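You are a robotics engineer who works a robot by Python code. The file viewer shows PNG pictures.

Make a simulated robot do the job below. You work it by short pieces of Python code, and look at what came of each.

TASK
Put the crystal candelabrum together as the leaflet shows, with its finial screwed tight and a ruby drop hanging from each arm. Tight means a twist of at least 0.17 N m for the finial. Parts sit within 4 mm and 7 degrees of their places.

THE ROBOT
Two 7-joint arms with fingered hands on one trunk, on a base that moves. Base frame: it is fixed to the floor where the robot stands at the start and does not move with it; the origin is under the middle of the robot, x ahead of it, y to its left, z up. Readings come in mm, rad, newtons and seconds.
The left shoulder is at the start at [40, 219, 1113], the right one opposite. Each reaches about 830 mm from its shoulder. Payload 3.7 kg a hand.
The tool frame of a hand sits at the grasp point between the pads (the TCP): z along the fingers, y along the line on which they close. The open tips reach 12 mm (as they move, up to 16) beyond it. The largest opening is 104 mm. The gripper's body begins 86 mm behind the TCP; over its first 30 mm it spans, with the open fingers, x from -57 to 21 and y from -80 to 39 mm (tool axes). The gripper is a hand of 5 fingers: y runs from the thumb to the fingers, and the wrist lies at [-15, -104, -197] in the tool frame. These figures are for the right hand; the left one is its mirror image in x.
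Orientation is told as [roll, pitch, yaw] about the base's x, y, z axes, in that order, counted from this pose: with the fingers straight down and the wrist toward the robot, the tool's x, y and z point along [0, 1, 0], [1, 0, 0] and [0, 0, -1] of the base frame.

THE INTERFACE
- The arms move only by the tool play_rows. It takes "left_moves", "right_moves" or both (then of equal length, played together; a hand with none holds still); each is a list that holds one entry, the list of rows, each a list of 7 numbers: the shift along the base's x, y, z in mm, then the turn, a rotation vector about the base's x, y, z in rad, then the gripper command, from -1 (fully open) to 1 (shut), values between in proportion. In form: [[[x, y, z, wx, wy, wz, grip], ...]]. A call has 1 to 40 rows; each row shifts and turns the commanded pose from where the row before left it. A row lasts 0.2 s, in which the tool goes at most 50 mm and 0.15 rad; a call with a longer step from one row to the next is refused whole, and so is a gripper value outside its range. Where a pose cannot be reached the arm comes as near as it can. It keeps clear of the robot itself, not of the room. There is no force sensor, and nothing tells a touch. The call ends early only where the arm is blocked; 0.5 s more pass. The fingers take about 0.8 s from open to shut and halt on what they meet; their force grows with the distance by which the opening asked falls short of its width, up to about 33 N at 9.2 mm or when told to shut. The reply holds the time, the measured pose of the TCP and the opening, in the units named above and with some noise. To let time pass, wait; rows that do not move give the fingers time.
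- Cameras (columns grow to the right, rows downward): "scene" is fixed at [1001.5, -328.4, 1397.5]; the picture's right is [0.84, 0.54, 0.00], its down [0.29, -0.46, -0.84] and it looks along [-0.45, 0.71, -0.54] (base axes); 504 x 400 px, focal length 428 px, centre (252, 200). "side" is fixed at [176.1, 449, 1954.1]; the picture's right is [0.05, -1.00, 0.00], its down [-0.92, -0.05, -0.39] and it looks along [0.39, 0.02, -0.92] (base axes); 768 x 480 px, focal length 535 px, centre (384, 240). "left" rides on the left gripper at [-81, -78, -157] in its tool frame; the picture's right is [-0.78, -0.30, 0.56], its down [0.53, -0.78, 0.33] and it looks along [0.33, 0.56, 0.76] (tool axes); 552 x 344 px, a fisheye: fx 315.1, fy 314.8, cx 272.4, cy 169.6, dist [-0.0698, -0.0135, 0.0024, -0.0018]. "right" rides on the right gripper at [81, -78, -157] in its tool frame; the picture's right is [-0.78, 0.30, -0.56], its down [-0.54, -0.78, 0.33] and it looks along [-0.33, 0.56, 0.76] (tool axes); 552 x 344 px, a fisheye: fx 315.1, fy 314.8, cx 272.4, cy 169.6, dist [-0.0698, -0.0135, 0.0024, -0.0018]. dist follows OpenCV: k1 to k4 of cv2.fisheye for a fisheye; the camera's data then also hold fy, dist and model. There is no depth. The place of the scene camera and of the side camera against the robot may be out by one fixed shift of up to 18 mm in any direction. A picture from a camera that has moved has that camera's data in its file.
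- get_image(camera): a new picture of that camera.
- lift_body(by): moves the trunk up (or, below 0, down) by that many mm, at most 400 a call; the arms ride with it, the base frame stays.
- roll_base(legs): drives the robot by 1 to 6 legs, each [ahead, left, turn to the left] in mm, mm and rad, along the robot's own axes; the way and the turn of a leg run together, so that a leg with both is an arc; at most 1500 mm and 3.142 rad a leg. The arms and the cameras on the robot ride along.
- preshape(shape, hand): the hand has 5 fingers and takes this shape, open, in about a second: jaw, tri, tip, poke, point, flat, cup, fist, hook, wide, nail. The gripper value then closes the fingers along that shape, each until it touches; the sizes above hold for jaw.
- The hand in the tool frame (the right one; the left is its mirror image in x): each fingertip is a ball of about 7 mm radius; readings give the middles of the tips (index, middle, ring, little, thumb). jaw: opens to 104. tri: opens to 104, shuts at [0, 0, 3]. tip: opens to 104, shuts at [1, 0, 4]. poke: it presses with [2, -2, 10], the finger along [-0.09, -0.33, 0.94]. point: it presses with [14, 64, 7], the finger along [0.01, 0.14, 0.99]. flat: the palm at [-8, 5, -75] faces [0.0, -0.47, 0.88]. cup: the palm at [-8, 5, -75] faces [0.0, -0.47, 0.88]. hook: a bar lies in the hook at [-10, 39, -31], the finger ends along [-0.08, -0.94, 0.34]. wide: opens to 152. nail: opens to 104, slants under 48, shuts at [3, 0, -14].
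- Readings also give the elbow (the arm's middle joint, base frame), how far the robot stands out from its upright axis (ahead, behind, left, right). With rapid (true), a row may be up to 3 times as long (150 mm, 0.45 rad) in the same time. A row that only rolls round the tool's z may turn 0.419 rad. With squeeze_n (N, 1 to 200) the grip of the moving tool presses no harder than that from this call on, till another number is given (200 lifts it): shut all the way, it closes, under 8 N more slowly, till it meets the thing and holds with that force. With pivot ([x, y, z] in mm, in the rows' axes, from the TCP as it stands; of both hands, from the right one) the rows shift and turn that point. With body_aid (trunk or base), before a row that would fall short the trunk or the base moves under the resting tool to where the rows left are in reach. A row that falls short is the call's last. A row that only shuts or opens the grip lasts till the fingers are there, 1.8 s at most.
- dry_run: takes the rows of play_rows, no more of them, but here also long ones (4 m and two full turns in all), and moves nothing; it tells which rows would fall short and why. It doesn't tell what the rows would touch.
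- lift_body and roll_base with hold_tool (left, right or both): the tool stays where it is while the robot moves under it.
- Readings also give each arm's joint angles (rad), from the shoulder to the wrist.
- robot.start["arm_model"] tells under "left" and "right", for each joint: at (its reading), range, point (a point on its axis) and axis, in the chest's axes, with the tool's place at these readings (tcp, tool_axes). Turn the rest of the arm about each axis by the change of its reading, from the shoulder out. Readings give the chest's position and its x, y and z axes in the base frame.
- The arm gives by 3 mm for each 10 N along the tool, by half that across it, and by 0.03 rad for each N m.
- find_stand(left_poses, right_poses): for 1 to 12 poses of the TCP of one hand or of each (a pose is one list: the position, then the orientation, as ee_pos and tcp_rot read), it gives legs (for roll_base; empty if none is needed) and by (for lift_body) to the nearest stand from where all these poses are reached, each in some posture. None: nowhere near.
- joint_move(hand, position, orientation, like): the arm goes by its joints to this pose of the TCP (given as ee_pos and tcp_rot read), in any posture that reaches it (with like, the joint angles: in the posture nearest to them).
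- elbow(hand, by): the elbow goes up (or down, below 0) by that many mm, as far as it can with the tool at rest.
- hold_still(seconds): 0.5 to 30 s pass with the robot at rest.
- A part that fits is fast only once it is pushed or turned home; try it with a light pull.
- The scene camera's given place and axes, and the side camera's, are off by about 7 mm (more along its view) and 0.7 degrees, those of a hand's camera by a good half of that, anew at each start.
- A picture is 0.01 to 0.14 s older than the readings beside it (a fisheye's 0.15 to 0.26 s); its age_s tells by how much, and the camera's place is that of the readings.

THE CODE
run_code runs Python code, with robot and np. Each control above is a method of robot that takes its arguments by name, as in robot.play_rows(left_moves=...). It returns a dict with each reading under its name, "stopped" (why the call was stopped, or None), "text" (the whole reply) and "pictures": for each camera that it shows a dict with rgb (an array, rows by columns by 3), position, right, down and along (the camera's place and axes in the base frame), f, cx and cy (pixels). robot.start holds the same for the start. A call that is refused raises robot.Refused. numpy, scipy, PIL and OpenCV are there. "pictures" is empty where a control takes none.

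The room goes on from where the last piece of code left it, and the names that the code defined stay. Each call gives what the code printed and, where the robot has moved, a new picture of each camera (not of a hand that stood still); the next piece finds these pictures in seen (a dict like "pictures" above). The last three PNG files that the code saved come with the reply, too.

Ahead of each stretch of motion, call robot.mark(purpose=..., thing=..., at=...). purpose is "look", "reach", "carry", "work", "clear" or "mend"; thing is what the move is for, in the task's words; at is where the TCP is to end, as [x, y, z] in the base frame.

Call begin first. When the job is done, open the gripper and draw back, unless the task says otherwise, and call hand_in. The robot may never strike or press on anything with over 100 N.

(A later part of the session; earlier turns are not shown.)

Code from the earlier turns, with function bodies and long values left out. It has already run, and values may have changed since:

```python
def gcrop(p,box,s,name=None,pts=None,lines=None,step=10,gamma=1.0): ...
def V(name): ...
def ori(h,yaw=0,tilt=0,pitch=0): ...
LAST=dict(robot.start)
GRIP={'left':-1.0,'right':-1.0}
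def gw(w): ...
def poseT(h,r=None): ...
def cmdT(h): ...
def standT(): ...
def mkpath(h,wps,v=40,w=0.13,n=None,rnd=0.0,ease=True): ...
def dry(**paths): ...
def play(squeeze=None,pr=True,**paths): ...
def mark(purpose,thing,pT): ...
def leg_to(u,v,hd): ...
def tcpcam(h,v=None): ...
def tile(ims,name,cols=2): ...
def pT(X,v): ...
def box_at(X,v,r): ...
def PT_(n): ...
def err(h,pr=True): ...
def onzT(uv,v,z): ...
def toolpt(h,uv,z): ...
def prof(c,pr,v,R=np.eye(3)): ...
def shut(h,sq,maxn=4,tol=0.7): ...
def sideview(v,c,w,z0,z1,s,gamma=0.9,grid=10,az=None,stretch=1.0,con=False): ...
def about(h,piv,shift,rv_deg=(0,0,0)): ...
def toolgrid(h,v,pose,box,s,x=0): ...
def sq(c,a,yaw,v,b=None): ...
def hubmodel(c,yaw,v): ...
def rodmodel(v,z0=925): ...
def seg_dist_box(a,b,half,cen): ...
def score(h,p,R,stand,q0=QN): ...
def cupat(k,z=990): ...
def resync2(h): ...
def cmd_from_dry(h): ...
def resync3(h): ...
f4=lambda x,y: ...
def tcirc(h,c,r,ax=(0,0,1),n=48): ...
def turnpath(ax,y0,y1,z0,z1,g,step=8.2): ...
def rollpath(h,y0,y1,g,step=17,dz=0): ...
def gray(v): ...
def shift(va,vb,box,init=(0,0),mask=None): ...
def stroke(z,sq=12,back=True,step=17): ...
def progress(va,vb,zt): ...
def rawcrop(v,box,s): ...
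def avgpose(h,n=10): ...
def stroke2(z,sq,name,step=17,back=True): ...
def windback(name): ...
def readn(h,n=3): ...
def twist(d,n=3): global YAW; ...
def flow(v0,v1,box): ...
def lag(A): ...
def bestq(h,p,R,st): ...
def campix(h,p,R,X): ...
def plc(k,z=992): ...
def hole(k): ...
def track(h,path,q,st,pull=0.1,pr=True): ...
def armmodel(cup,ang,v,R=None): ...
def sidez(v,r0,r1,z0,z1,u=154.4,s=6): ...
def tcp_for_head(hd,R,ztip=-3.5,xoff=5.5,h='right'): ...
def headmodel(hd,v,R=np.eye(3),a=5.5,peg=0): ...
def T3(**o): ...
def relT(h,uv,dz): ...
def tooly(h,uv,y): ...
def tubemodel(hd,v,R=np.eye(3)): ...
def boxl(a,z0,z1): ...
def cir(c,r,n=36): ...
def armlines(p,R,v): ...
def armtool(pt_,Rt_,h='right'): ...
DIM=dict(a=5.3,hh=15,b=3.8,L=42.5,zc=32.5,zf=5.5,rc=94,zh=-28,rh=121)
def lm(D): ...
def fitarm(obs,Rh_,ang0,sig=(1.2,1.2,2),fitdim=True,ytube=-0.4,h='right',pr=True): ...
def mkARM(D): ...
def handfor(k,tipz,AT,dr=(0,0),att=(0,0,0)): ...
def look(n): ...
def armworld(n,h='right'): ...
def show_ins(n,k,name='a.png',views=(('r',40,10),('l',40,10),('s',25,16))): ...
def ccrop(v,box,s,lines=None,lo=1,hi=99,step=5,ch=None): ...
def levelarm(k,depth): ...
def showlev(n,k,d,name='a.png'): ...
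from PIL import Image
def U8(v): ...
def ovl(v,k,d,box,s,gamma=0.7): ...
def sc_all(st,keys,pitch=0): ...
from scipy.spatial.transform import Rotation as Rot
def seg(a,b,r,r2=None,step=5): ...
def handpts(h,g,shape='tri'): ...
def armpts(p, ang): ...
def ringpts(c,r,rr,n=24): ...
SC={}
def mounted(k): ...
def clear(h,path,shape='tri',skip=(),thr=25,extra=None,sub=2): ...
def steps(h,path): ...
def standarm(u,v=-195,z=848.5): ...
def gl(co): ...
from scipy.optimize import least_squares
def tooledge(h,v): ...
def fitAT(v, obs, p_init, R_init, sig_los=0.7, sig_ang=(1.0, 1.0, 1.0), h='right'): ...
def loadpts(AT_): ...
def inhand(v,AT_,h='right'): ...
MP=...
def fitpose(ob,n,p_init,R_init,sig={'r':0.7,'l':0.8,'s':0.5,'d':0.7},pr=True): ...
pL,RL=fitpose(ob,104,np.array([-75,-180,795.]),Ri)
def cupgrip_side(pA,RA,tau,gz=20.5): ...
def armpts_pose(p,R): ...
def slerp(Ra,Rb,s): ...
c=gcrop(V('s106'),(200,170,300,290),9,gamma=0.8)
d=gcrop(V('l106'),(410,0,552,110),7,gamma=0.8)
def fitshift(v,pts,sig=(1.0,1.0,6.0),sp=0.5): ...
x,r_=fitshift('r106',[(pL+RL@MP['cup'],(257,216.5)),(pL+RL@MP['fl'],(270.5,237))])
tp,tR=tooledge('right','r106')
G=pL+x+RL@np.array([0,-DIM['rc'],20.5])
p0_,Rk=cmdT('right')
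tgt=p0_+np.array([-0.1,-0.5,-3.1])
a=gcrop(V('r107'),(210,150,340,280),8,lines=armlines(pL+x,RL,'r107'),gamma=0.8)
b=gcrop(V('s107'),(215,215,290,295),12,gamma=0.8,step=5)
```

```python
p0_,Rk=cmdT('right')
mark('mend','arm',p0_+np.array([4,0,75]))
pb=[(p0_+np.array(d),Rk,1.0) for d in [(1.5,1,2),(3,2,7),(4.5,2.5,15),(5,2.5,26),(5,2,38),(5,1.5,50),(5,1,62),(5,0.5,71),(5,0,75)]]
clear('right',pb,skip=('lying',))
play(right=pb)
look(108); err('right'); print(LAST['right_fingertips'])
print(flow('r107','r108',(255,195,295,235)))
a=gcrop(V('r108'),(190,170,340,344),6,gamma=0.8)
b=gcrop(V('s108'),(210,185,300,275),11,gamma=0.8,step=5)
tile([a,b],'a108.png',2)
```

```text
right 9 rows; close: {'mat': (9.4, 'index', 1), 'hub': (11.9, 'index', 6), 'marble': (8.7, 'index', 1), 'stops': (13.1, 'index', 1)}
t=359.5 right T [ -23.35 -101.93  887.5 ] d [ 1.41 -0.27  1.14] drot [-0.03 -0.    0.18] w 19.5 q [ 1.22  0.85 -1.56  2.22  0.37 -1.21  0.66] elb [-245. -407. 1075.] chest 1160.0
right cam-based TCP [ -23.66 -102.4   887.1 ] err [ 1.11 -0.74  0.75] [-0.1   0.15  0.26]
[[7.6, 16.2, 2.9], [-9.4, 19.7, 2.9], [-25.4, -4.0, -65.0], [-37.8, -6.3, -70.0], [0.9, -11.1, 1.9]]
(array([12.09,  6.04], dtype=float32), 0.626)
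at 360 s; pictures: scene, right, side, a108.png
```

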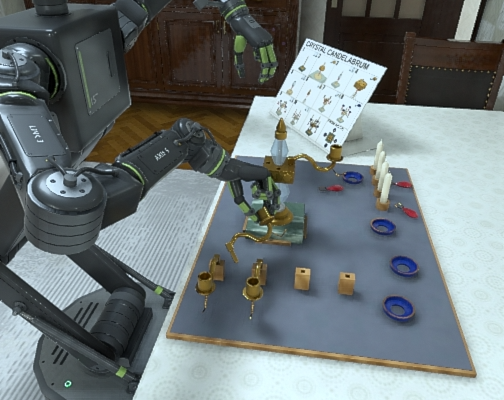

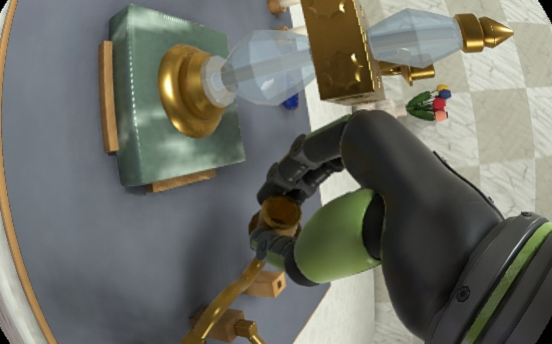

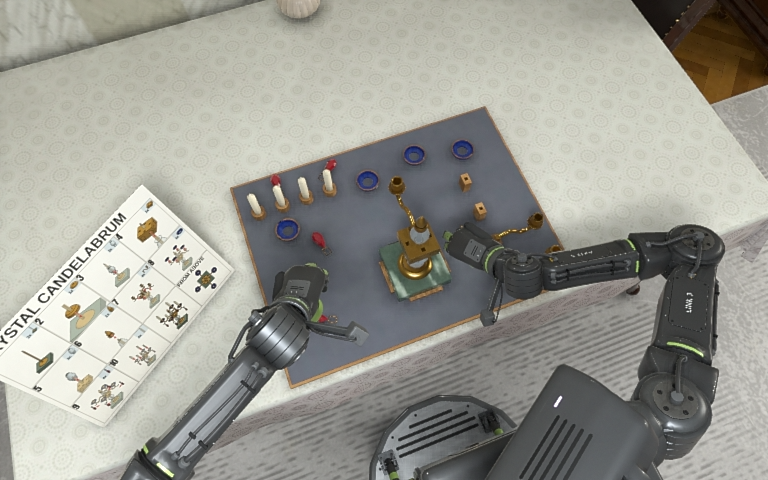

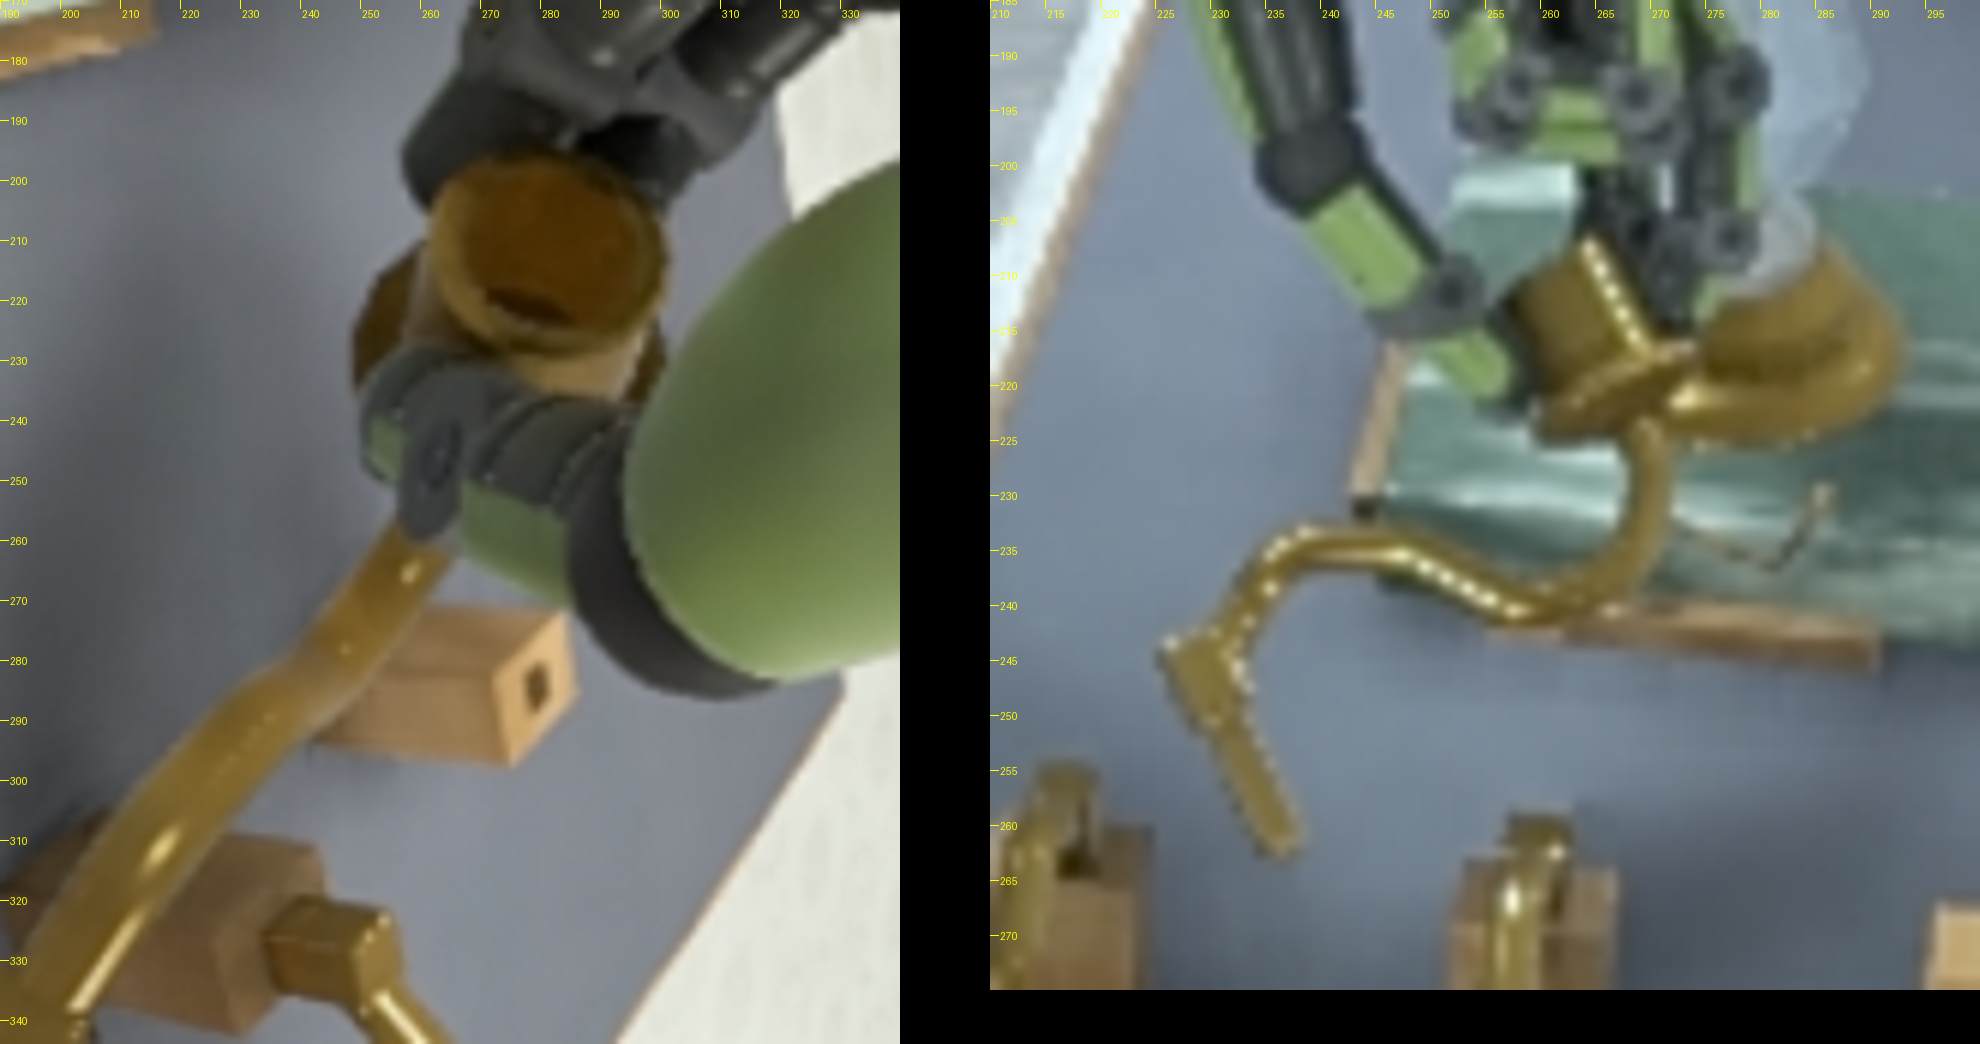

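```python
a=gcrop(V('l108'),(420,0,552,90),8,gamma=0.8,step=5)
b=gcrop(V('d108'),(450,225,530,285),12,gamma=0.8,step=5)
tile([a,b],'b108.png',2)
Image.open('b108.png').size
```

```text
at 360 s; pictures: none, as the robot has not moved
```

View /workdir/runs/start0/b108.png

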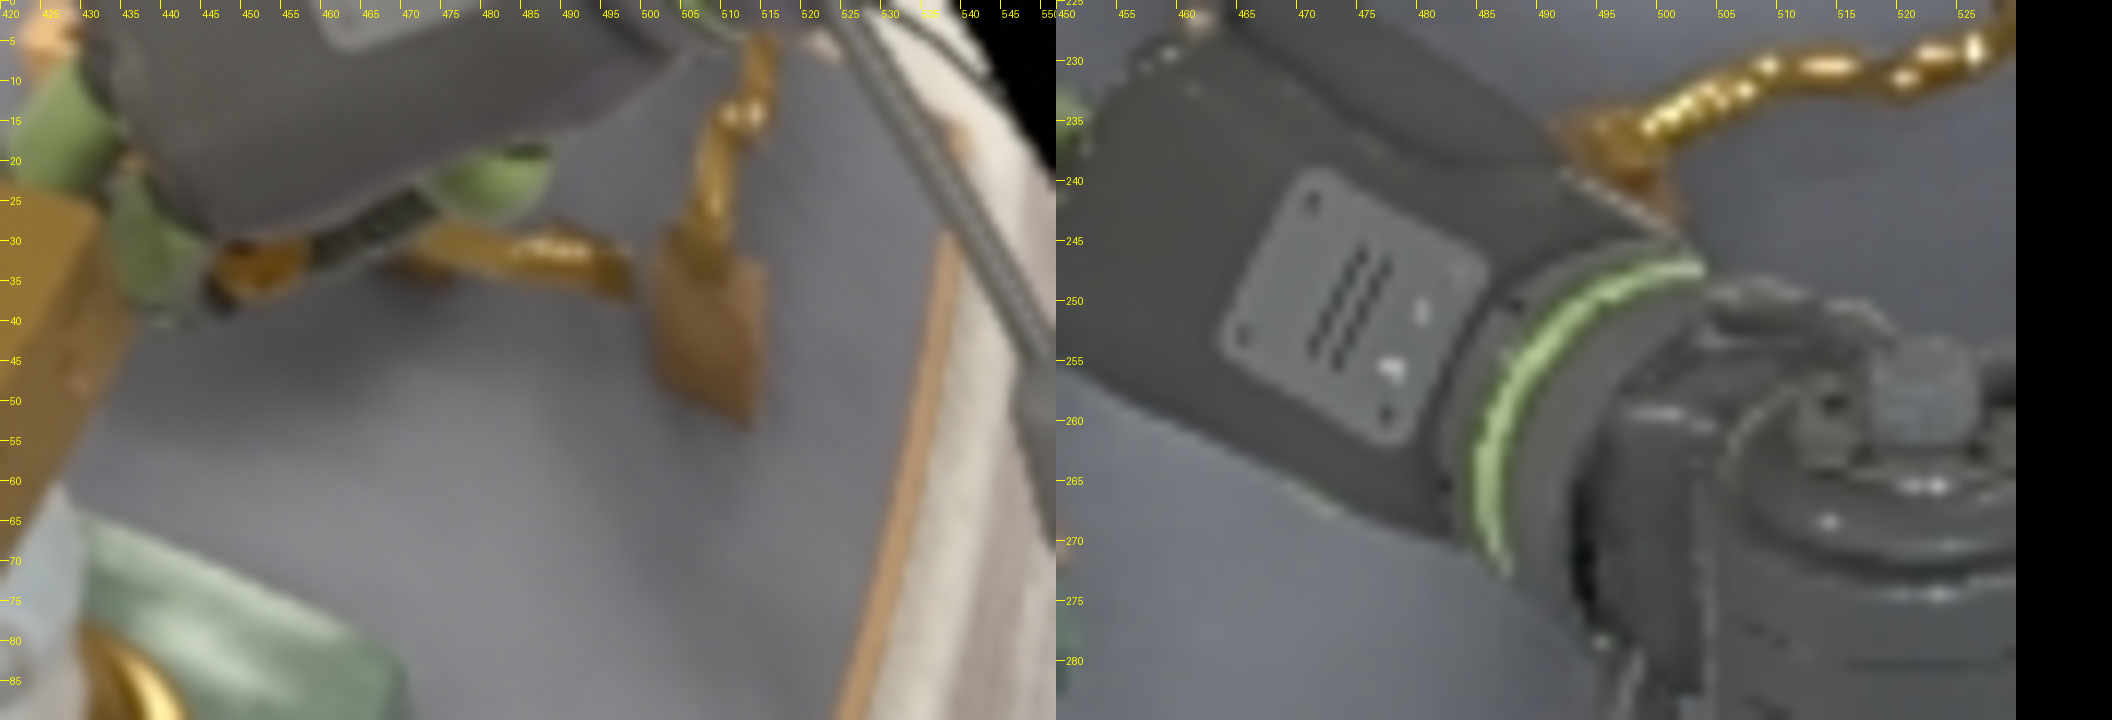

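```python
ob={'cup':{'r':(281.5,212),'s':(260.5,210)},'fl':{'s':(266.8,220.5),'r':(274.5,230)},'ht':{'s':(285.6,229.5)},'hb':{'s':(281.5,236.4)},'tip':{'s':(236.5,261.5)},'head':{'s':(227.8,243.5),'l':(495.5,32)}}
pH,RH=fitpose(ob,108,pL+np.array([0,0,45]),Rot.from_rotvec(np.radians(30)*np.array([0.73,0.68,0])).as_matrix()@RL)
tp,tR=tooledge('right','r108')
ATc=[tR.T@(pH-tp),tR.T@RH]
print(pH,RH); print('in tool: head',ATc[0],'\n',ATc[1],'cup top',ATc[0]+ATc[1]@MP['cup'],'flange',ATc[0]+ATc[1]@MP['fl'])
a=gcrop(V('r108'),(160,170,340,344),5,gamma=0.8,lines=armlines(pH,RH,'r108'))
b=gcrop(V('s108'),(210,185,300,275),10,gamma=0.8,step=5,lines=armlines(pH,RH,'s108'))
tile([a,b],'c108.png',2)
print(handfor('R',0,ATc))
```

```text
res [-0.2  0.8  0.9 -0.9  0.3 -0.1 -1.7  0.2  1.9 -1.7  1.1 -0.1  0.2 -0.7 -0.8 -0.2  0.8  0.1]
[ -83.19 -160.91  851.36] [[-0.12 -0.82 -0.56]
 [ 0.63 -0.5   0.59]
 [-0.77 -0.28  0.58]]
in tool: head [ 12.2  -86.45  24.95] 
 [[ 0.86  0.27  0.43]
 [ 0.27 -0.96  0.05]
 [ 0.43  0.07 -0.9 ]] cup top [  0.78   5.13 -10.06] flange [-10.48   3.73  13.45]
(array([   4.55, -110.61, 1017.7 ]), array([[ 0.86,  0.27,  0.43],
       [ 0.27, -0.96,  0.07],
       [ 0.43,  0.05, -0.9 ]]))
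at 360 s; pictures: c108.png
```

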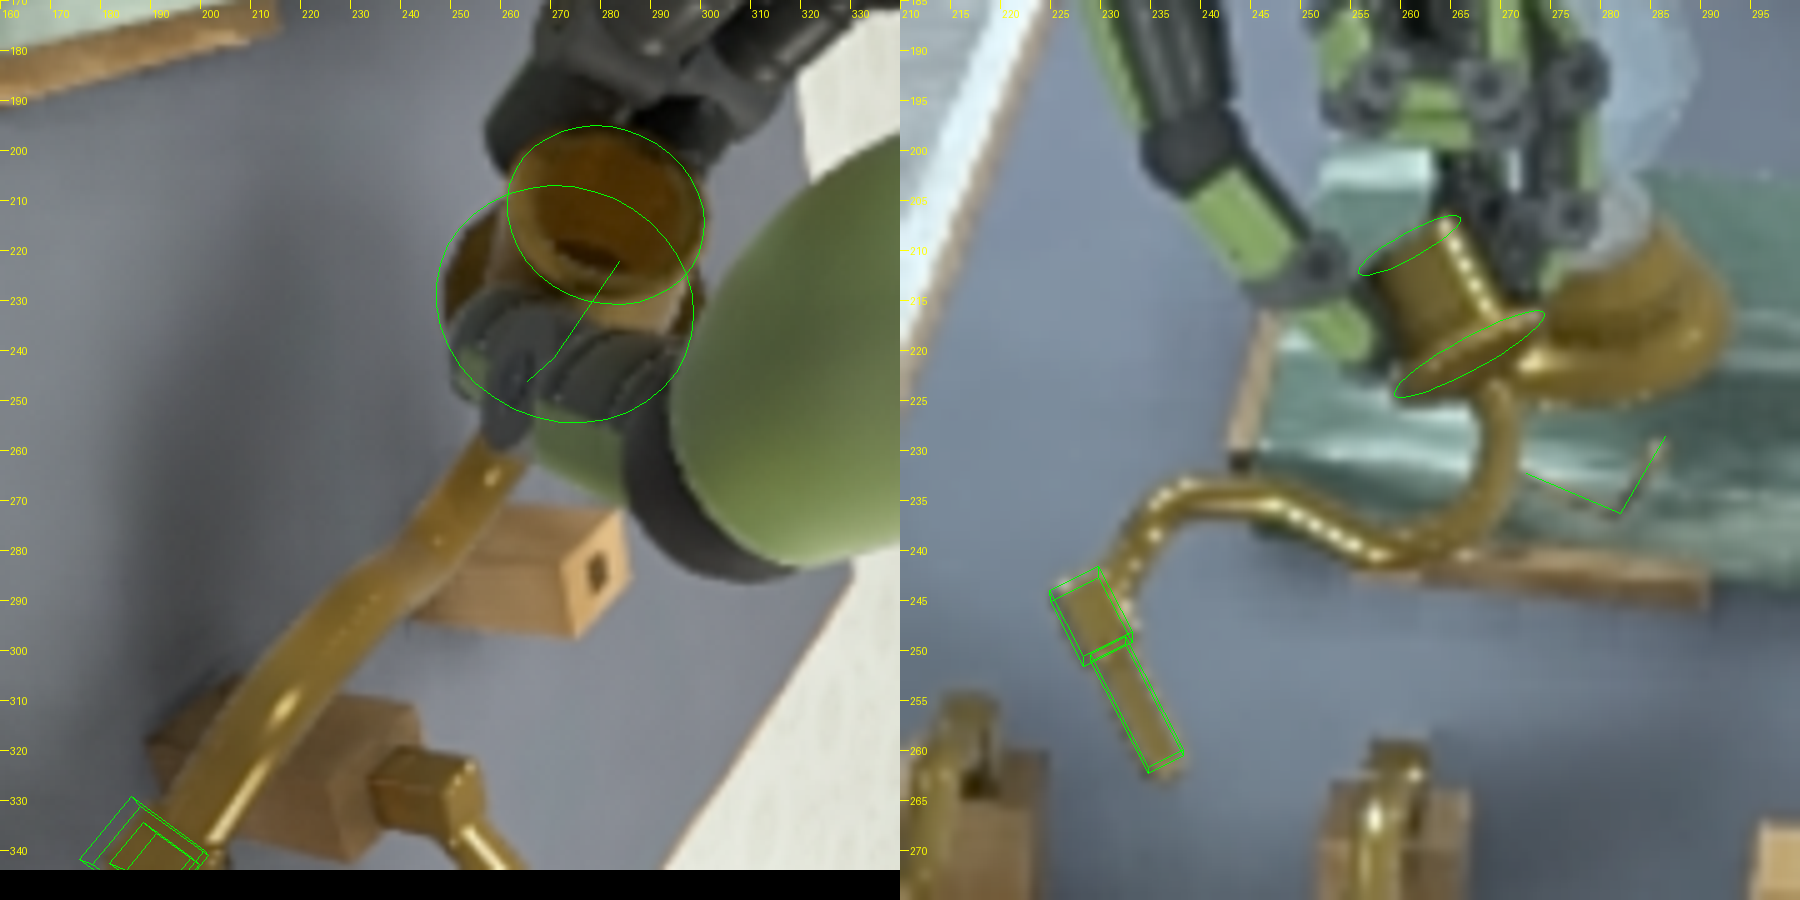

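```python
pLh,RLh=handfor('L',0,ATc); print(pLh,RLh)
pRh,RRh=handfor('R',0,ATc)
def pokepose(h,X,yaw,pitch,tilt=0):
    R=ori(h,yaw,tilt,pitch); t=np.array([2 if h=='right' else -2,-2,10.]); return X-R@t,R
print(ori('left',0,0,50))
PK={(y,pt):pokepose('left',np.array([2,28.5,972.]),y,pt) for y in(-20,-45) for pt in (35,50)}
for st in [(-491,38.4,1160,0),(-450,38,1160,0),(-430,100,1160,0),(-430,200,1160,0),(-450,150,1200,0),(-450,230,1200,0),(-480,230,1200,0),(-420,230,1200,0)]:
    s1=score('right',pLh,RLh,st); s2=score('right',pRh,RRh,st)
    print(st,'L',round(float(s1[0]),2),s1[1],'R',round(float(s2[0]),2),{k:round(float(score('left',*v,st)[0]),2) for k,v in PK.items()})
```

```text
[   0.05  113.61 1017.7 ] [[-0.86 -0.27 -0.43]
 [-0.27  0.96 -0.07]
 [ 0.43  0.05 -0.9 ]]
[[ 0.    0.64  0.77]
 [ 1.    0.    0.  ]
 [ 0.    0.77 -0.64]]
(-491, 38.4, 1160, 0) L -0.05 [ 1.54 -0.29 -0.71  0.21  1.52 -1.9  -1.08] R -0.07 {(-20, 35): 0.31, (-20, 50): 0.3, (-45, 35): 0.4, (-45, 50): 0.4}
(-450, 38, 1160, 0) L 0.22 [ 1.41 -0.06 -1.    0.79  1.87 -1.79 -0.75] R -0.17 {(-20, 35): 0.18, (-20, 50): 0.18, (-45, 35): 0.25, (-45, 50): 0.26}
(-430, 100, 1160, 0) L 0.24 [ 1.36  0.17 -1.04  1.12  1.97 -1.77 -0.66] R -0.06 {(-20, 35): 0.26, (-20, 50): 0.09, (-45, 35): 0.27, (-45, 50): 0.26}
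(-430, 200, 1160, 0) L 0.16 [ 1.34  0.42 -1.03  1.24  2.06 -1.85 -0.73] R 0.02 {(-20, 35): 0.23, (-20, 50): 0.16, (-45, 35): 0.48, (-45, 50): 0.42}
(-450, 150, 1200, 0) L 0.2 [ 1.3   0.26 -1.04  1.07  1.95 -1.81 -0.81] R 0.08 {(-20, 35): 0.36, (-20, 50): 0.2, (-45, 35): 0.47, (-45, 50): 0.46}
(-450, 230, 1200, 0) L 0.13 [ 1.29  0.44 -1.05  1.13  2.   -1.88 -0.88] R 0.04 {(-20, 35): 0.2, (-20, 50): 0.23, (-45, 35): 0.43, (-45, 50): 0.42}
(-480, 230, 1200, 0) L 0.07 [ 1.34  0.34 -1.05  0.9   1.95 -1.93 -1.  ] R 0.08 {(-20, 35): 0.22, (-20, 50): 0.23, (-45, 35): 0.43, (-45, 50): 0.42}
(-420, 230, 1200, 0) L 0.19 [ 1.25  0.51 -1.04  1.32  2.04 -1.82 -0.79] R 0.03 {(-20, 35): 0.18, (-20, 50): 0.12, (-45, 35): 0.42, (-45, 50): 0.32}
at 360 s; pictures: none, as the robot has not moved
```

```python
SC.pop('lying',None)
p0_,Rk=cmdT('right')
Rz=lambda d: Rot.from_euler('z',d,degrees=True).as_matrix()
RW1=Rz(-6)@RLh
W1=np.array([-128,30,1035.])
wr=[(np.array([-55,-118,935.]),slerp(Rk,RW1,0.12),1.0),(np.array([-105,-85,1005.]),slerp(Rk,RW1,0.6),1.0),(W1,RW1,1.0)]
pb=mkpath('right',wr,v=18,w=0.07,rnd=1.0)
print(steps('right',pb)); clear('right',pb,extra=loadpts(ATc),thr=45); print(dry(right=pb).split('\n')[0])
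```

```text
(17.5, 0.07)
right 23 rows; close: {'mat': (37.5, 'load', 1), 'crystal': (44.0, 'palm', 1), 'hub': (15.0, 'index', 1), 'column': (35.6, 'index', 1), 'arm1': (12.3, 'load', 3), 'arm2': (37.9, 'load', 1), 'stand1': (14.4, 'load', 2), 'stand2': (36.6, 'load', 1)}
every row is in reach
at 360 s; pictures: scene, side
```

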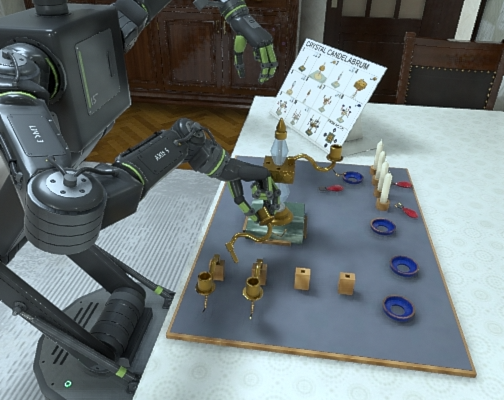

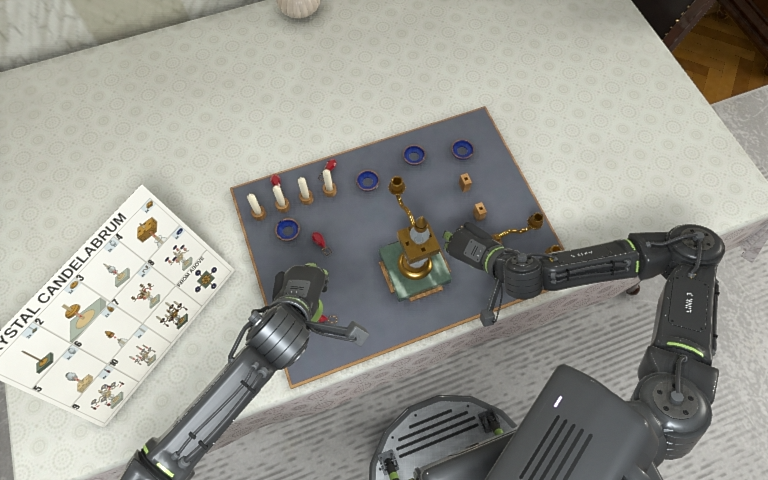

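```python
wr=[(np.array([-40,-110,935.]),slerp(Rk,RW1,0.06),1.0),(np.array([-105,-85,1010.]),slerp(Rk,RW1,0.6),1.0),(W1,RW1,1.0)]
pb=mkpath('right',wr,v=18,w=0.07,rnd=1.0)
clear('right',pb,extra=loadpts(ATc),thr=30)
mark('carry','arm',W1)
play(right=pb)
look(109); err('right'); print(LAST['right_fingertips'])
print(flow('r108','r109',(262,195,302,232)),flow('r108','r109',(195,290,240,340)))
pH,RH=inhand('r109',ATc)
a=gcrop(V('r109'),(160,170,340,344),5,gamma=0.8,lines=armlines(pH,RH,'r109'))
c=np.array(pT(pH+RH@np.array([0,-50,0]),'s109')).astype(int)
b=gcrop(V('s109'),(c[0]-40,c[1]-40,c[0]+40,c[1]+40),11,gamma=0.8,step=5,lines=armlines(pH,RH,'s109'))
tile([a,b],'a109.png',2)
```

```text
right 24 rows; close: {'hub': (14.6, 'index', 1), 'arm1': (18.6, 'load', 2), 'stand1': (15.7, 'load', 1)}
t=364.7 right T [-127.    30.1 1035.5] d [1.  0.1 0.5] drot [-0.33  0.08  0.08] w 19.1 q [ 1.49  0.47 -1.32  1.57  2.23 -1.44 -0.49] elb [-164. -307. 1135.] chest 1158.9
right cam-based TCP [-125.28   28.58 1035.16] err [ 2.72 -1.42  0.16] [-0.26  0.09  0.07]
[[8.2, 16.0, 2.3], [-9.4, 19.7, 2.9], [-25.4, -4.0, -65.0], [-37.8, -6.3, -70.0], [-0.1, -10.7, 1.8]]
(array([ 0.29, -1.92], dtype=float32), 0.468) None
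at 365 s; pictures: scene, right, side, a109.png
```

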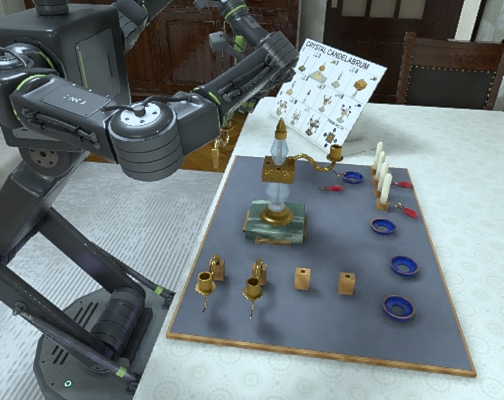

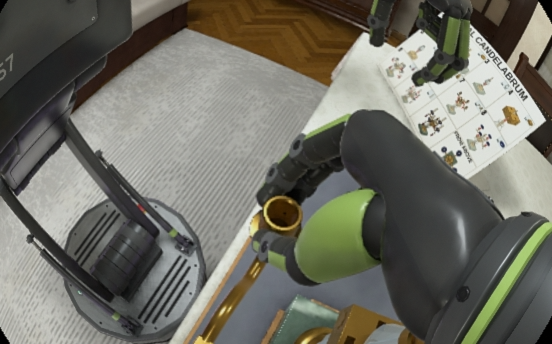

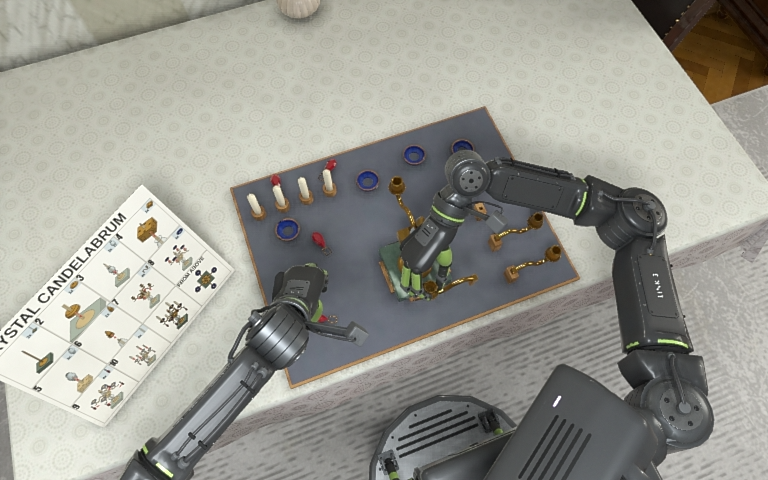

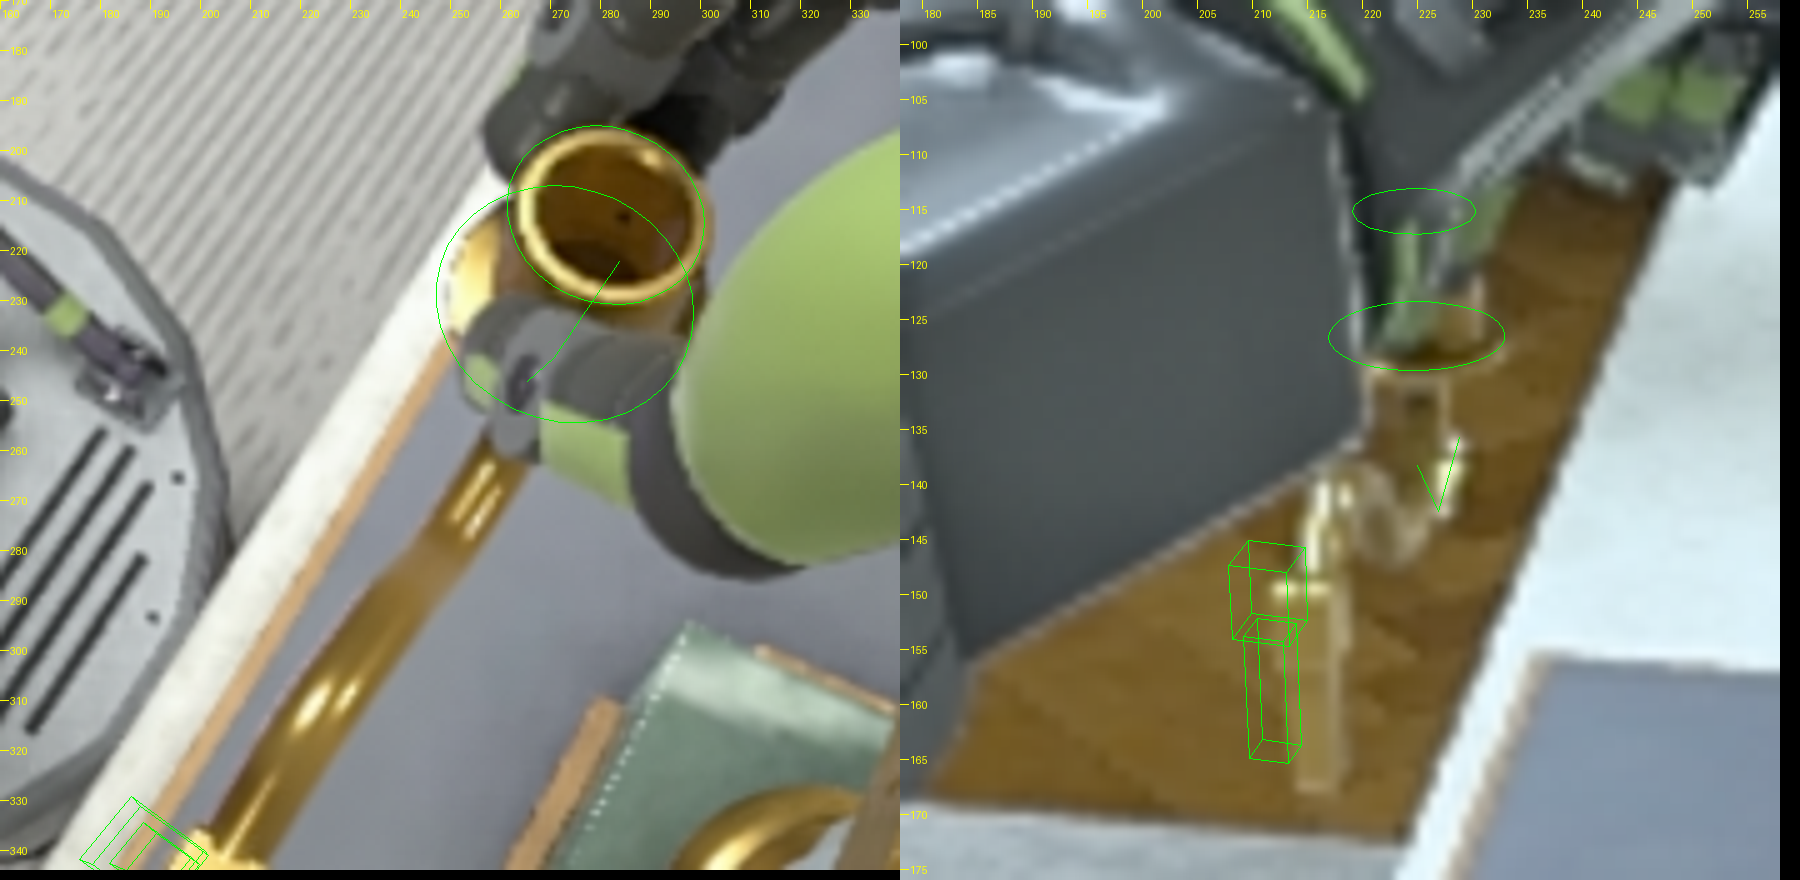

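```python
p0_,Rn=cmdT('right')
clear('right',[(p0_+np.array([61,62,0])*s,Rn,1.0) for s in np.linspace(0.1,1,10)],extra=loadpts(ATc),thr=45)
leg=leg_to(-430,100,0); print(leg, standT())
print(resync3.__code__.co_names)
```

```text
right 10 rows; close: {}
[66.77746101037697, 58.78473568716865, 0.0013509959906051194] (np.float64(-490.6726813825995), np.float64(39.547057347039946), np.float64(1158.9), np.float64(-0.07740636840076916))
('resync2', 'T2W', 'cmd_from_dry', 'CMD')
at 365 s; pictures: none, as the robot has not moved
```

```python
mark('carry','arm',p0_+np.array([66,59,0]))
r=robot.roll_base(legs=[[float(leg[0]),float(leg[1]),0.0]]); LAST.update(r); print(r['stopped'],standT())
mark('reach','arm',np.array([-60,100,1020.]))
r=robot.preshape(shape='poke',hand='left'); LAST.update(r); GRIP['left']=-1
resync3('left'); resync3('right')
print(cmdT('left')[0],poseT('left')[0],cmdT('right')[0],poseT('right')[0],LAST['left_fingertips'],LAST['right_fingertips'],GRIP)
look(110)
```

```text
None (np.float64(-424.7143926005992), np.float64(99.53459055978553), np.float64(1159.0), np.float64(-0.30658948645309864))
[ -26.85  295.13 1074.34] [ -26.12  295.6  1073.8 ] [ -62.3    88.79 1035.12] [ -61.41   89.04 1034.5 ] [[-1.8, 7.3, 6.1], [9.3, -2.5, -44.2], [25.2, -6.7, -52.1], [40.3, -7.6, -56.8], [-8.6, 0.0, -38.2]] [[7.5, 16.2, 2.5], [-9.4, 19.7, 2.9], [-25.4, -4.0, -65.0], [-37.8, -6.3, -70.0], [0.1, -10.9, 2.0]] {'left': -1, 'right': 1.0}
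at 368 s; pictures: scene, right, left, side
```

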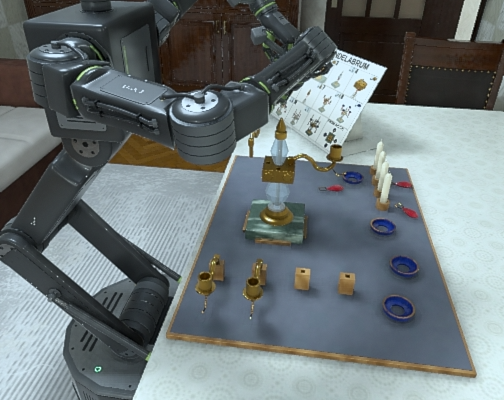

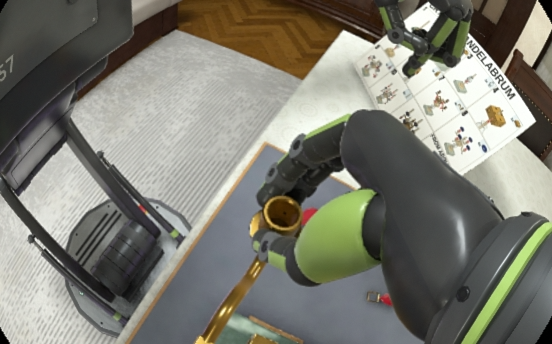

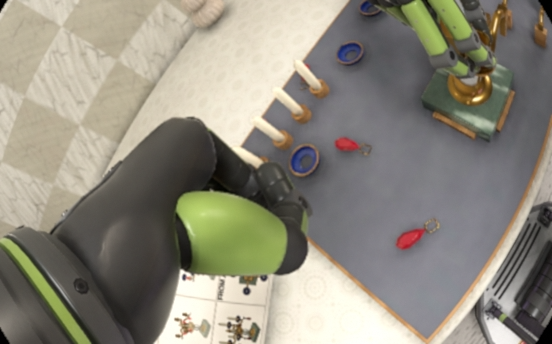

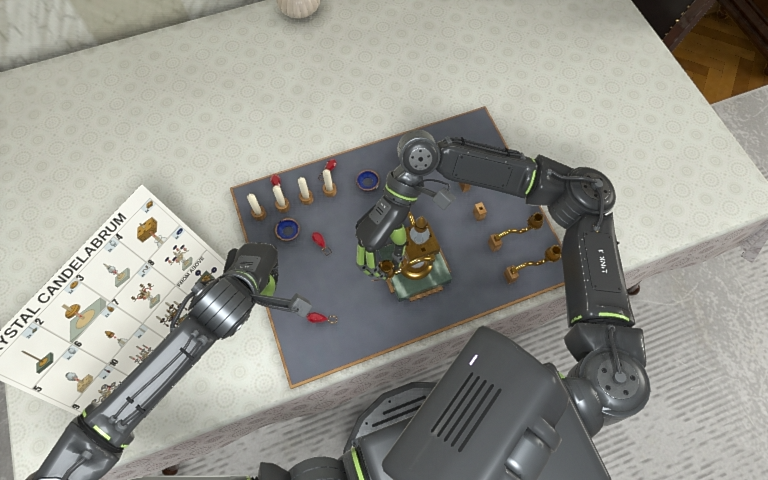

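```python
_handpts0=handpts
def handpts(h,g,shape='tri'):
    if shape!='poke': return _handpts0(h,g,shape)
    S=_handpts0('right',g,'tri')
    S['index']=np.r_[seg((2,5,5),(3,20,-35),7,9.5),seg((3,20,-35),(7,30,-80),9.5,10)]
    S.pop('middle'); S['folded']=np.vstack([np.r_[seg((x,-4,-46),(x,18,-35),8,9.5),seg((x,18,-35),(x,30,-80),9.5,10)] for x in (-10,-27,-46)])
    S['thumb']=np.r_[seg((8.6,0,-38),(5,-28,-42),7,11),seg((5,-28,-42),(0,-45,-80),11,18)]
    if h=='left':
        for k in S: S[k]=S[k]*np.array([-1,1,1,1])
    return S
def hh_clear(pl_,pr2,shl='poke',shr='tri',loadR=None,loadL=None):
    best=(1e9,)
    for i,((p,R,g),(q,Q_,g2)) in enumerate(zip(pl_,pr2)):
        A=handpts('left',g,shl); B=handpts('right',g2,shr)
        if loadR is not None: B['load']=loadR
        if loadL is not None: A['load']=loadL
        for an,a in A.items():
            for bn,b in B.items():
                D=np.linalg.norm((a[:,:3]@R.T+p)[:,None]-(b[:,:3]@Q_.T+q)[None],axis=2)-a[:,3][:,None]-b[:,3][None]
                if D.min()<best[0]: best=(round(float(D.min()),1),an,bn,i)
    return best
# rough update of the in-hand pose from picture 109
ob={'cup':{'r':(282.3,212.7)},'fl':{'r':(274.5,230.5),'s':(225.5,127.5)},'ht':{'s':(229,136)},'hb':{'s':(227.3,142.6)},'tip':{'s':(216,167.7)},'head':{'s':(215.2,149.3),'r':(199,345)}}
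pH,RH=fitpose(ob,109,*inhand('r109',ATc)); tp,tR=tooledge('right','r109'); ATd=[tR.T@(pH-tp),tR.T@RH]
print(ATd, Rot.from_matrix(ATd[1]@ATc[1].T).as_rotvec(degrees=True))
hub=np.array([1.5,0.5,956.])
ph,Rh=handfor('L',12,ATd); ph=ph+np.array([0,14,0]); print(ph,Rh)
hl=np.array([1.5,24.5,956])
for P_,y,pt in [((-55,60,1015),-30,45),((-60,70,1000),-30,45),((-60,75,1000),-20,50),((-50,80,1005),-40,45)]:
    R=ori('left',y,0,pt); P_=np.array(P_,float)
    print(P_,y,pt,campix('left',P_,R,hl),campix('left',P_,R,ph)[0],round(float(score('left',P_,R,standT())[0]),2),hh_clear([(P_,R,-1)],[(ph,Rh,0.63)],loadR=loadpts(ATd)))
```

```text
res [-0.8  1.7  0.3 -0.4  0.1 -0.2 -0.2 -0.2  0.3  0.5 -0.3 -2.3 -0.7 -0.1  0.7 -0.2]
[array([  3.44, -86.23,  27.69]), array([[ 0.87,  0.2 ,  0.45],
       [ 0.21, -0.98,  0.02],
       [ 0.44,  0.08, -0.89]])] [-0.18 -0.85 -4.03]
[  -1.55  125.59 1033.29] [[-0.87 -0.21 -0.44]
 [-0.2   0.98 -0.08]
 [ 0.45  0.02 -0.89]]
[ -55.   60. 1015.] -30 45 (array([332., 240.]), array([-240.,   72., 1071.])) [179. 250.] -0.16 (31.4, 'folded', 'index', 0)
[ -60.   70. 1000.] -30 45 (array([329., 218.]), array([-245.,   82., 1056.])) [176. 226.] -0.21 (24.8, 'folded', 'index', 0)
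[ -60.   75. 1000.] -20 50 (array([350., 216.]), array([-248.,   57., 1042.])) [196. 214.] -0.09 (31.0, 'folded', 'index', 0)
[ -50.   80. 1005.] -40 45 (array([332., 223.]), array([-230.,  124., 1061.])) [181. 234.] -0.16 (7.9, 'folded', 'index', 0)
at 368 s; pictures: none, as the robot has not moved
```

```python
def objclear(h,p,R,g,shape,skip=()):
    best=(1e9,)
    for hn,A in handpts(h,g,shape).items():
        W=A[:,:3]@R.T+p
        for on,B in SC.items():
            if on in skip or np.linalg.norm(B[:,:3].mean(0)-W.mean(0))>350: continue
            m=(np.linalg.norm(W[:,None]-B[None,:,:3],axis=2)-A[:,3][:,None]-B[:,3][None]).min()
            if m<best[0]: best=(round(float(m),1),hn,on)
    return best
st=standT()
for P_ in [(-35,55,990),(-45,70,970),(-40,90,960),(-30,50,1010)]:
  for y,pt in [(-10,25),(-30,25),(-10,40),(-30,40),(-50,30)]:
    R=ori('left',y,0,pt); P2=np.array(P_,float)
    px,cp=campix('left',P2,R,hl)
    print(P_,y,pt,px,cp,round(float(score('left',P2,R,st)[0]),2),hh_clear([(P2,R,-1)],[(ph,Rh,0.63)],loadR=loadpts(ATd))[:3],objclear('left',P2,R,-1,'poke'))
```

```text
(-35, 55, 990) -10 25 [325. 198.] [-184.   -2. 1100.] 0.08 (11.7, 'folded', 'thumb') (31.0, 'index', 'hub')
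(-35, 55, 990) -30 25 [308. 204.] [-194.   53. 1100.] 0.12 (2.7, 'folded', 'thumb') (30.2, 'index', 'hub')
(-35, 55, 990) -10 40 [334. 214.] [-207.    3. 1061.] -0.05 (20.0, 'index', 'load') (32.5, 'index', 'hub')
(-35, 55, 990) -30 40 [317. 221.] [-215.   65. 1061.] 0.06 (6.6, 'folded', 'thumb') (31.6, 'index', 'hub')
(-35, 55, 990) -50 30 [294. 220.] [-191.  114. 1088.] 0.14 (1.4, 'folded', 'thumb') (30.2, 'index', 'hub')
(-45, 70, 970) -10 25 [322. 162.] [-194.   13. 1080.] 0.14 (14.0, 'folded', 'load') (30.6, 'index', 'hub')
(-45, 70, 970) -30 25 [299. 170.] [-204.   68. 1080.] 0.07 (6.0, 'folded', 'load') (29.4, 'index', 'hub')
(-45, 70, 970) -10 40 [333. 178.] [-217.   18. 1041.] -0.14 (23.2, 'folded', 'load') (31.2, 'index', 'hub')
(-45, 70, 970) -30 40 [311. 187.] [-225.   80. 1041.] 0.03 (9.2, 'folded', 'load') (29.9, 'index', 'hub')
(-45, 70, 970) -50 30 [280. 189.] [-201.  129. 1068.] 0.1 (-0.6, 'folded', 'thumb') (29.1, 'index', 'hub')
(-40, 90, 960) -10 25 [339. 139.] [-189.   33. 1070.] 0.1 (5.8, 'folded', 'index') (46.2, 'index', 'hub')
(-40, 90, 960) -30 25 [311. 144.] [-199.   88. 1070.] 0.05 (-7.0, 'folded', 'load') (44.5, 'index', 'hub')
(-40, 90, 960) -10 40 [349. 153.] [-212.   38. 1031.] -0.15 (18.9, 'folded', 'load') (46.3, 'index', 'hub')
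(-40, 90, 960) -30 40 [324. 161.] [-220.  100. 1031.] 0.02 (4.0, 'folded', 'load') (44.5, 'index', 'hub')
(-40, 90, 960) -50 30 [289. 162.] [-196.  149. 1058.] 0.11 (-8.8, 'folded', 'load') (43.5, 'index', 'hub')
(-30, 50, 1010) -10 25 [336. 220.] [-179.   -7. 1120.] 0.05 (13.1, 'folded', 'thumb') (30.8, 'index', 'crystal')
(-30, 50, 1010) -30 25 [321. 225.] [-189.   48. 1120.] 0.14 (4.4, 'folded', 'thumb') (29.9, 'index', 'crystal')
(-30, 50, 1010) -10 40 [344. 239.] [-202.   -2. 1081.] 0.05 (13.4, 'index', 'load') (31.1, 'index', 'crystal')
(-30, 50, 1010) -30 40 [329. 244.] [-210.   60. 1081.] 0.06 (8.1, 'folded', 'thumb') (30.1, 'index', 'crystal')
(-30, 50, 1010) -50 30 [309. 239.] [-186.  109. 1108.] 0.16 (2.8, 'folded', 'thumb') (30.0, 'index', 'crystal')
at 368 s; pictures: none, as the robot has not moved
```

```python
out=[]
for u_ in (-70,-40,-10,20):
 for v_ in (130,170,210):
  for z_ in (890,930,970):
   for y in (-40,-20,0):
    for pt in (10,25,40):
     R=ori('left',y,0,pt); P2=np.array([u_,v_,z_],float)
     px,cp=campix('left',P2,R,hl); px2,_=campix('left',P2,R,hl+np.array([0,14,55]))
     if not(335<px[0]<500 and 50<px[1]<300 and 30<px2[1]<320 and 320<px2[0]<520): continue
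     d=hl-cp; dist=np.linalg.norm(d); el=np.degrees(np.arcsin(-d[2]/dist))
     if el<14: continue
     s=float(score('left',P2,R,st)[0])
     if s<0.15: continue
     hc=hh_clear([(P2,R,-1)],[(ph,Rh,0.63)],loadR=loadpts(ATd))[0]
     if hc<25: continue
     out.append((round(dist),round(el),(u_,v_,z_),y,pt,px,cp,round(s,2),hc))
out.sort(key=lambda o:o[0])
for o in out[:25]: print(o)
```

```text
(288, 17, (20, 210, 970), -40, 40, array([434.,  84.]), array([-155.,  251., 1041.]), 0.18, 40.9)
at 368 s; pictures: none, as the robot has not moved
```

```python
out=[]
for u_ in (-70,-50,-30,-10):
 for v_ in (90,120,150,180):
  for z_ in (900,930,960,990):
   for y in (-45,-30,-15,0):
    for pt in (10,20,30):
     R=ori('left',y,0,pt); P2=np.array([u_,v_,z_],float)
     px,cp=campix('left',P2,R,hl); px2,_=campix('left',P2,R,hl+np.array([0,14,50]))
     if not(332<px[0]<500 and 50<px[1]<300 and 20<px2[1]<320 and 320<px2[0]<520): continue
     d=hl-cp; dist=np.linalg.norm(d); el=np.degrees(np.arcsin(-d[2]/dist))
     if el<14: continue
     s=float(score('left',P2,R,st)[0])
     if s<0.07: continue
     hc=hh_clear([(P2,R,-1)],[(ph,Rh,0.63)],loadR=loadpts(ATd))[0]
     if hc<15: continue
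     out.append((round(dist),round(el),(u_,v_,z_),y,pt,px,cp,round(s,2),hc))
out.sort(key=lambda o:o[0])
for o in out[:25]: print(o)
print(LAST['chest position'],LAST['stands out'])
```

```text
(249, 45, (-70, 120, 990), 0, 10, array([378., 105.]), array([-174.,   38., 1132.]), 0.1, 27.6)
[189.7, 320.4, 1160.0] [546.0, 351.0, 570.0, 417.0]
at 368 s; pictures: none, as the robot has not moved
```

```python
for P_,y,pt in [((-70,120,990),0,10),((-65,105,960),-10,20),((-75,110,950),-15,25),((-65,95,975),-5,20),((-70,100,950),-10,30),((-80,130,940),-10,20)]:
    R=ori('left',y,0,pt); P2=np.array(P_,float)
    pa=mkpath('left',[(np.array([-75,200,1020.]),slerp(cmdT('left')[1],R,0.5),-1),(P2,R,-1)],v=30,rnd=0.8)
    px,cp=campix('left',P2,R,hl); px2,_=campix('left',P2,R,hl+np.array([0,14,50]))
    print(P_,y,pt,px,px2,cp,hh_clear([(P2,R,-1)],[(ph,Rh,0.63)],loadR=loadpts(ATd))[:3],objclear('left',P2,R,-1,'poke'),dry(left=pa).split('\n')[0][:150])
```

```text
(-70, 120, 990) 0 10 [378. 105.] [333.  72.] [-174.   38. 1132.] (27.6, 'folded', 'index') (90.3, 'index', 'hub') left hand would fall short: row 5 (row 5: joint 4 at its end (1 is at the shoulder); short by 10.0 mm and 0.017 rad; another posture of the arm reache
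(-65, 105, 960) -10 20 [337. 108.] [283.  72.] [-204.   47. 1081.] (25.4, 'folded', 'index') (67.7, 'index', 'hub') left hand would fall short: row 4, 5, 6, 7 (row 4: joint 4 at its end (1 is at the shoulder); short by 7.0 mm and 0.017 rad; another posture of the ar
(-75, 110, 950) -15 25 [326. 101.] [274.  65.] [-228.   67. 1060.] (39.9, 'folded', 'index') (75.9, 'index', 'hub') left hand would fall short: row 4, 5, 6, 7, 8, 9 (row 4: joint 4 at its end (1 is at the shoulder); short by 14.0 mm and 0.035 rad; the last pose is i
(-65, 95, 975) -5 20 [346. 128.] [294.  93.] [-198.   25. 1096.] (27.0, 'folded', 'index') (61.8, 'index', 'hub') left hand would fall short: row 4, 5, 6 (row 4: joint 4 at its end (1 is at the shoulder); short by 9.0 mm and 0.017 rad; another posture of the arm r
(-70, 100, 950) -10 30 [333. 114.] [279.  76.] [-228.   45. 1048.] (43.3, 'folded', 'index') (65.1, 'index', 'hub') left hand would fall short: row 4, 5, 6, 7, 8, 9, 10 (row 4: joint 4 at its end (1 is at the shoulder); short by 14.0 mm and 0.035 rad; another postur
(-80, 130, 940) -10 20 [339.  64.] [287.  26.] [-219.   72. 1061.] (46.3, 'folded', 'index') (94.9, 'index', 'hub') left hand would fall short: row 4, 5, 6, 7, 8, 9, 10 (row 4: joint 4 at its end (1 is at the shoulder); short by 5.0 mm and 0.017 rad; the last pose i
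at 368 s; pictures: scene, side
```

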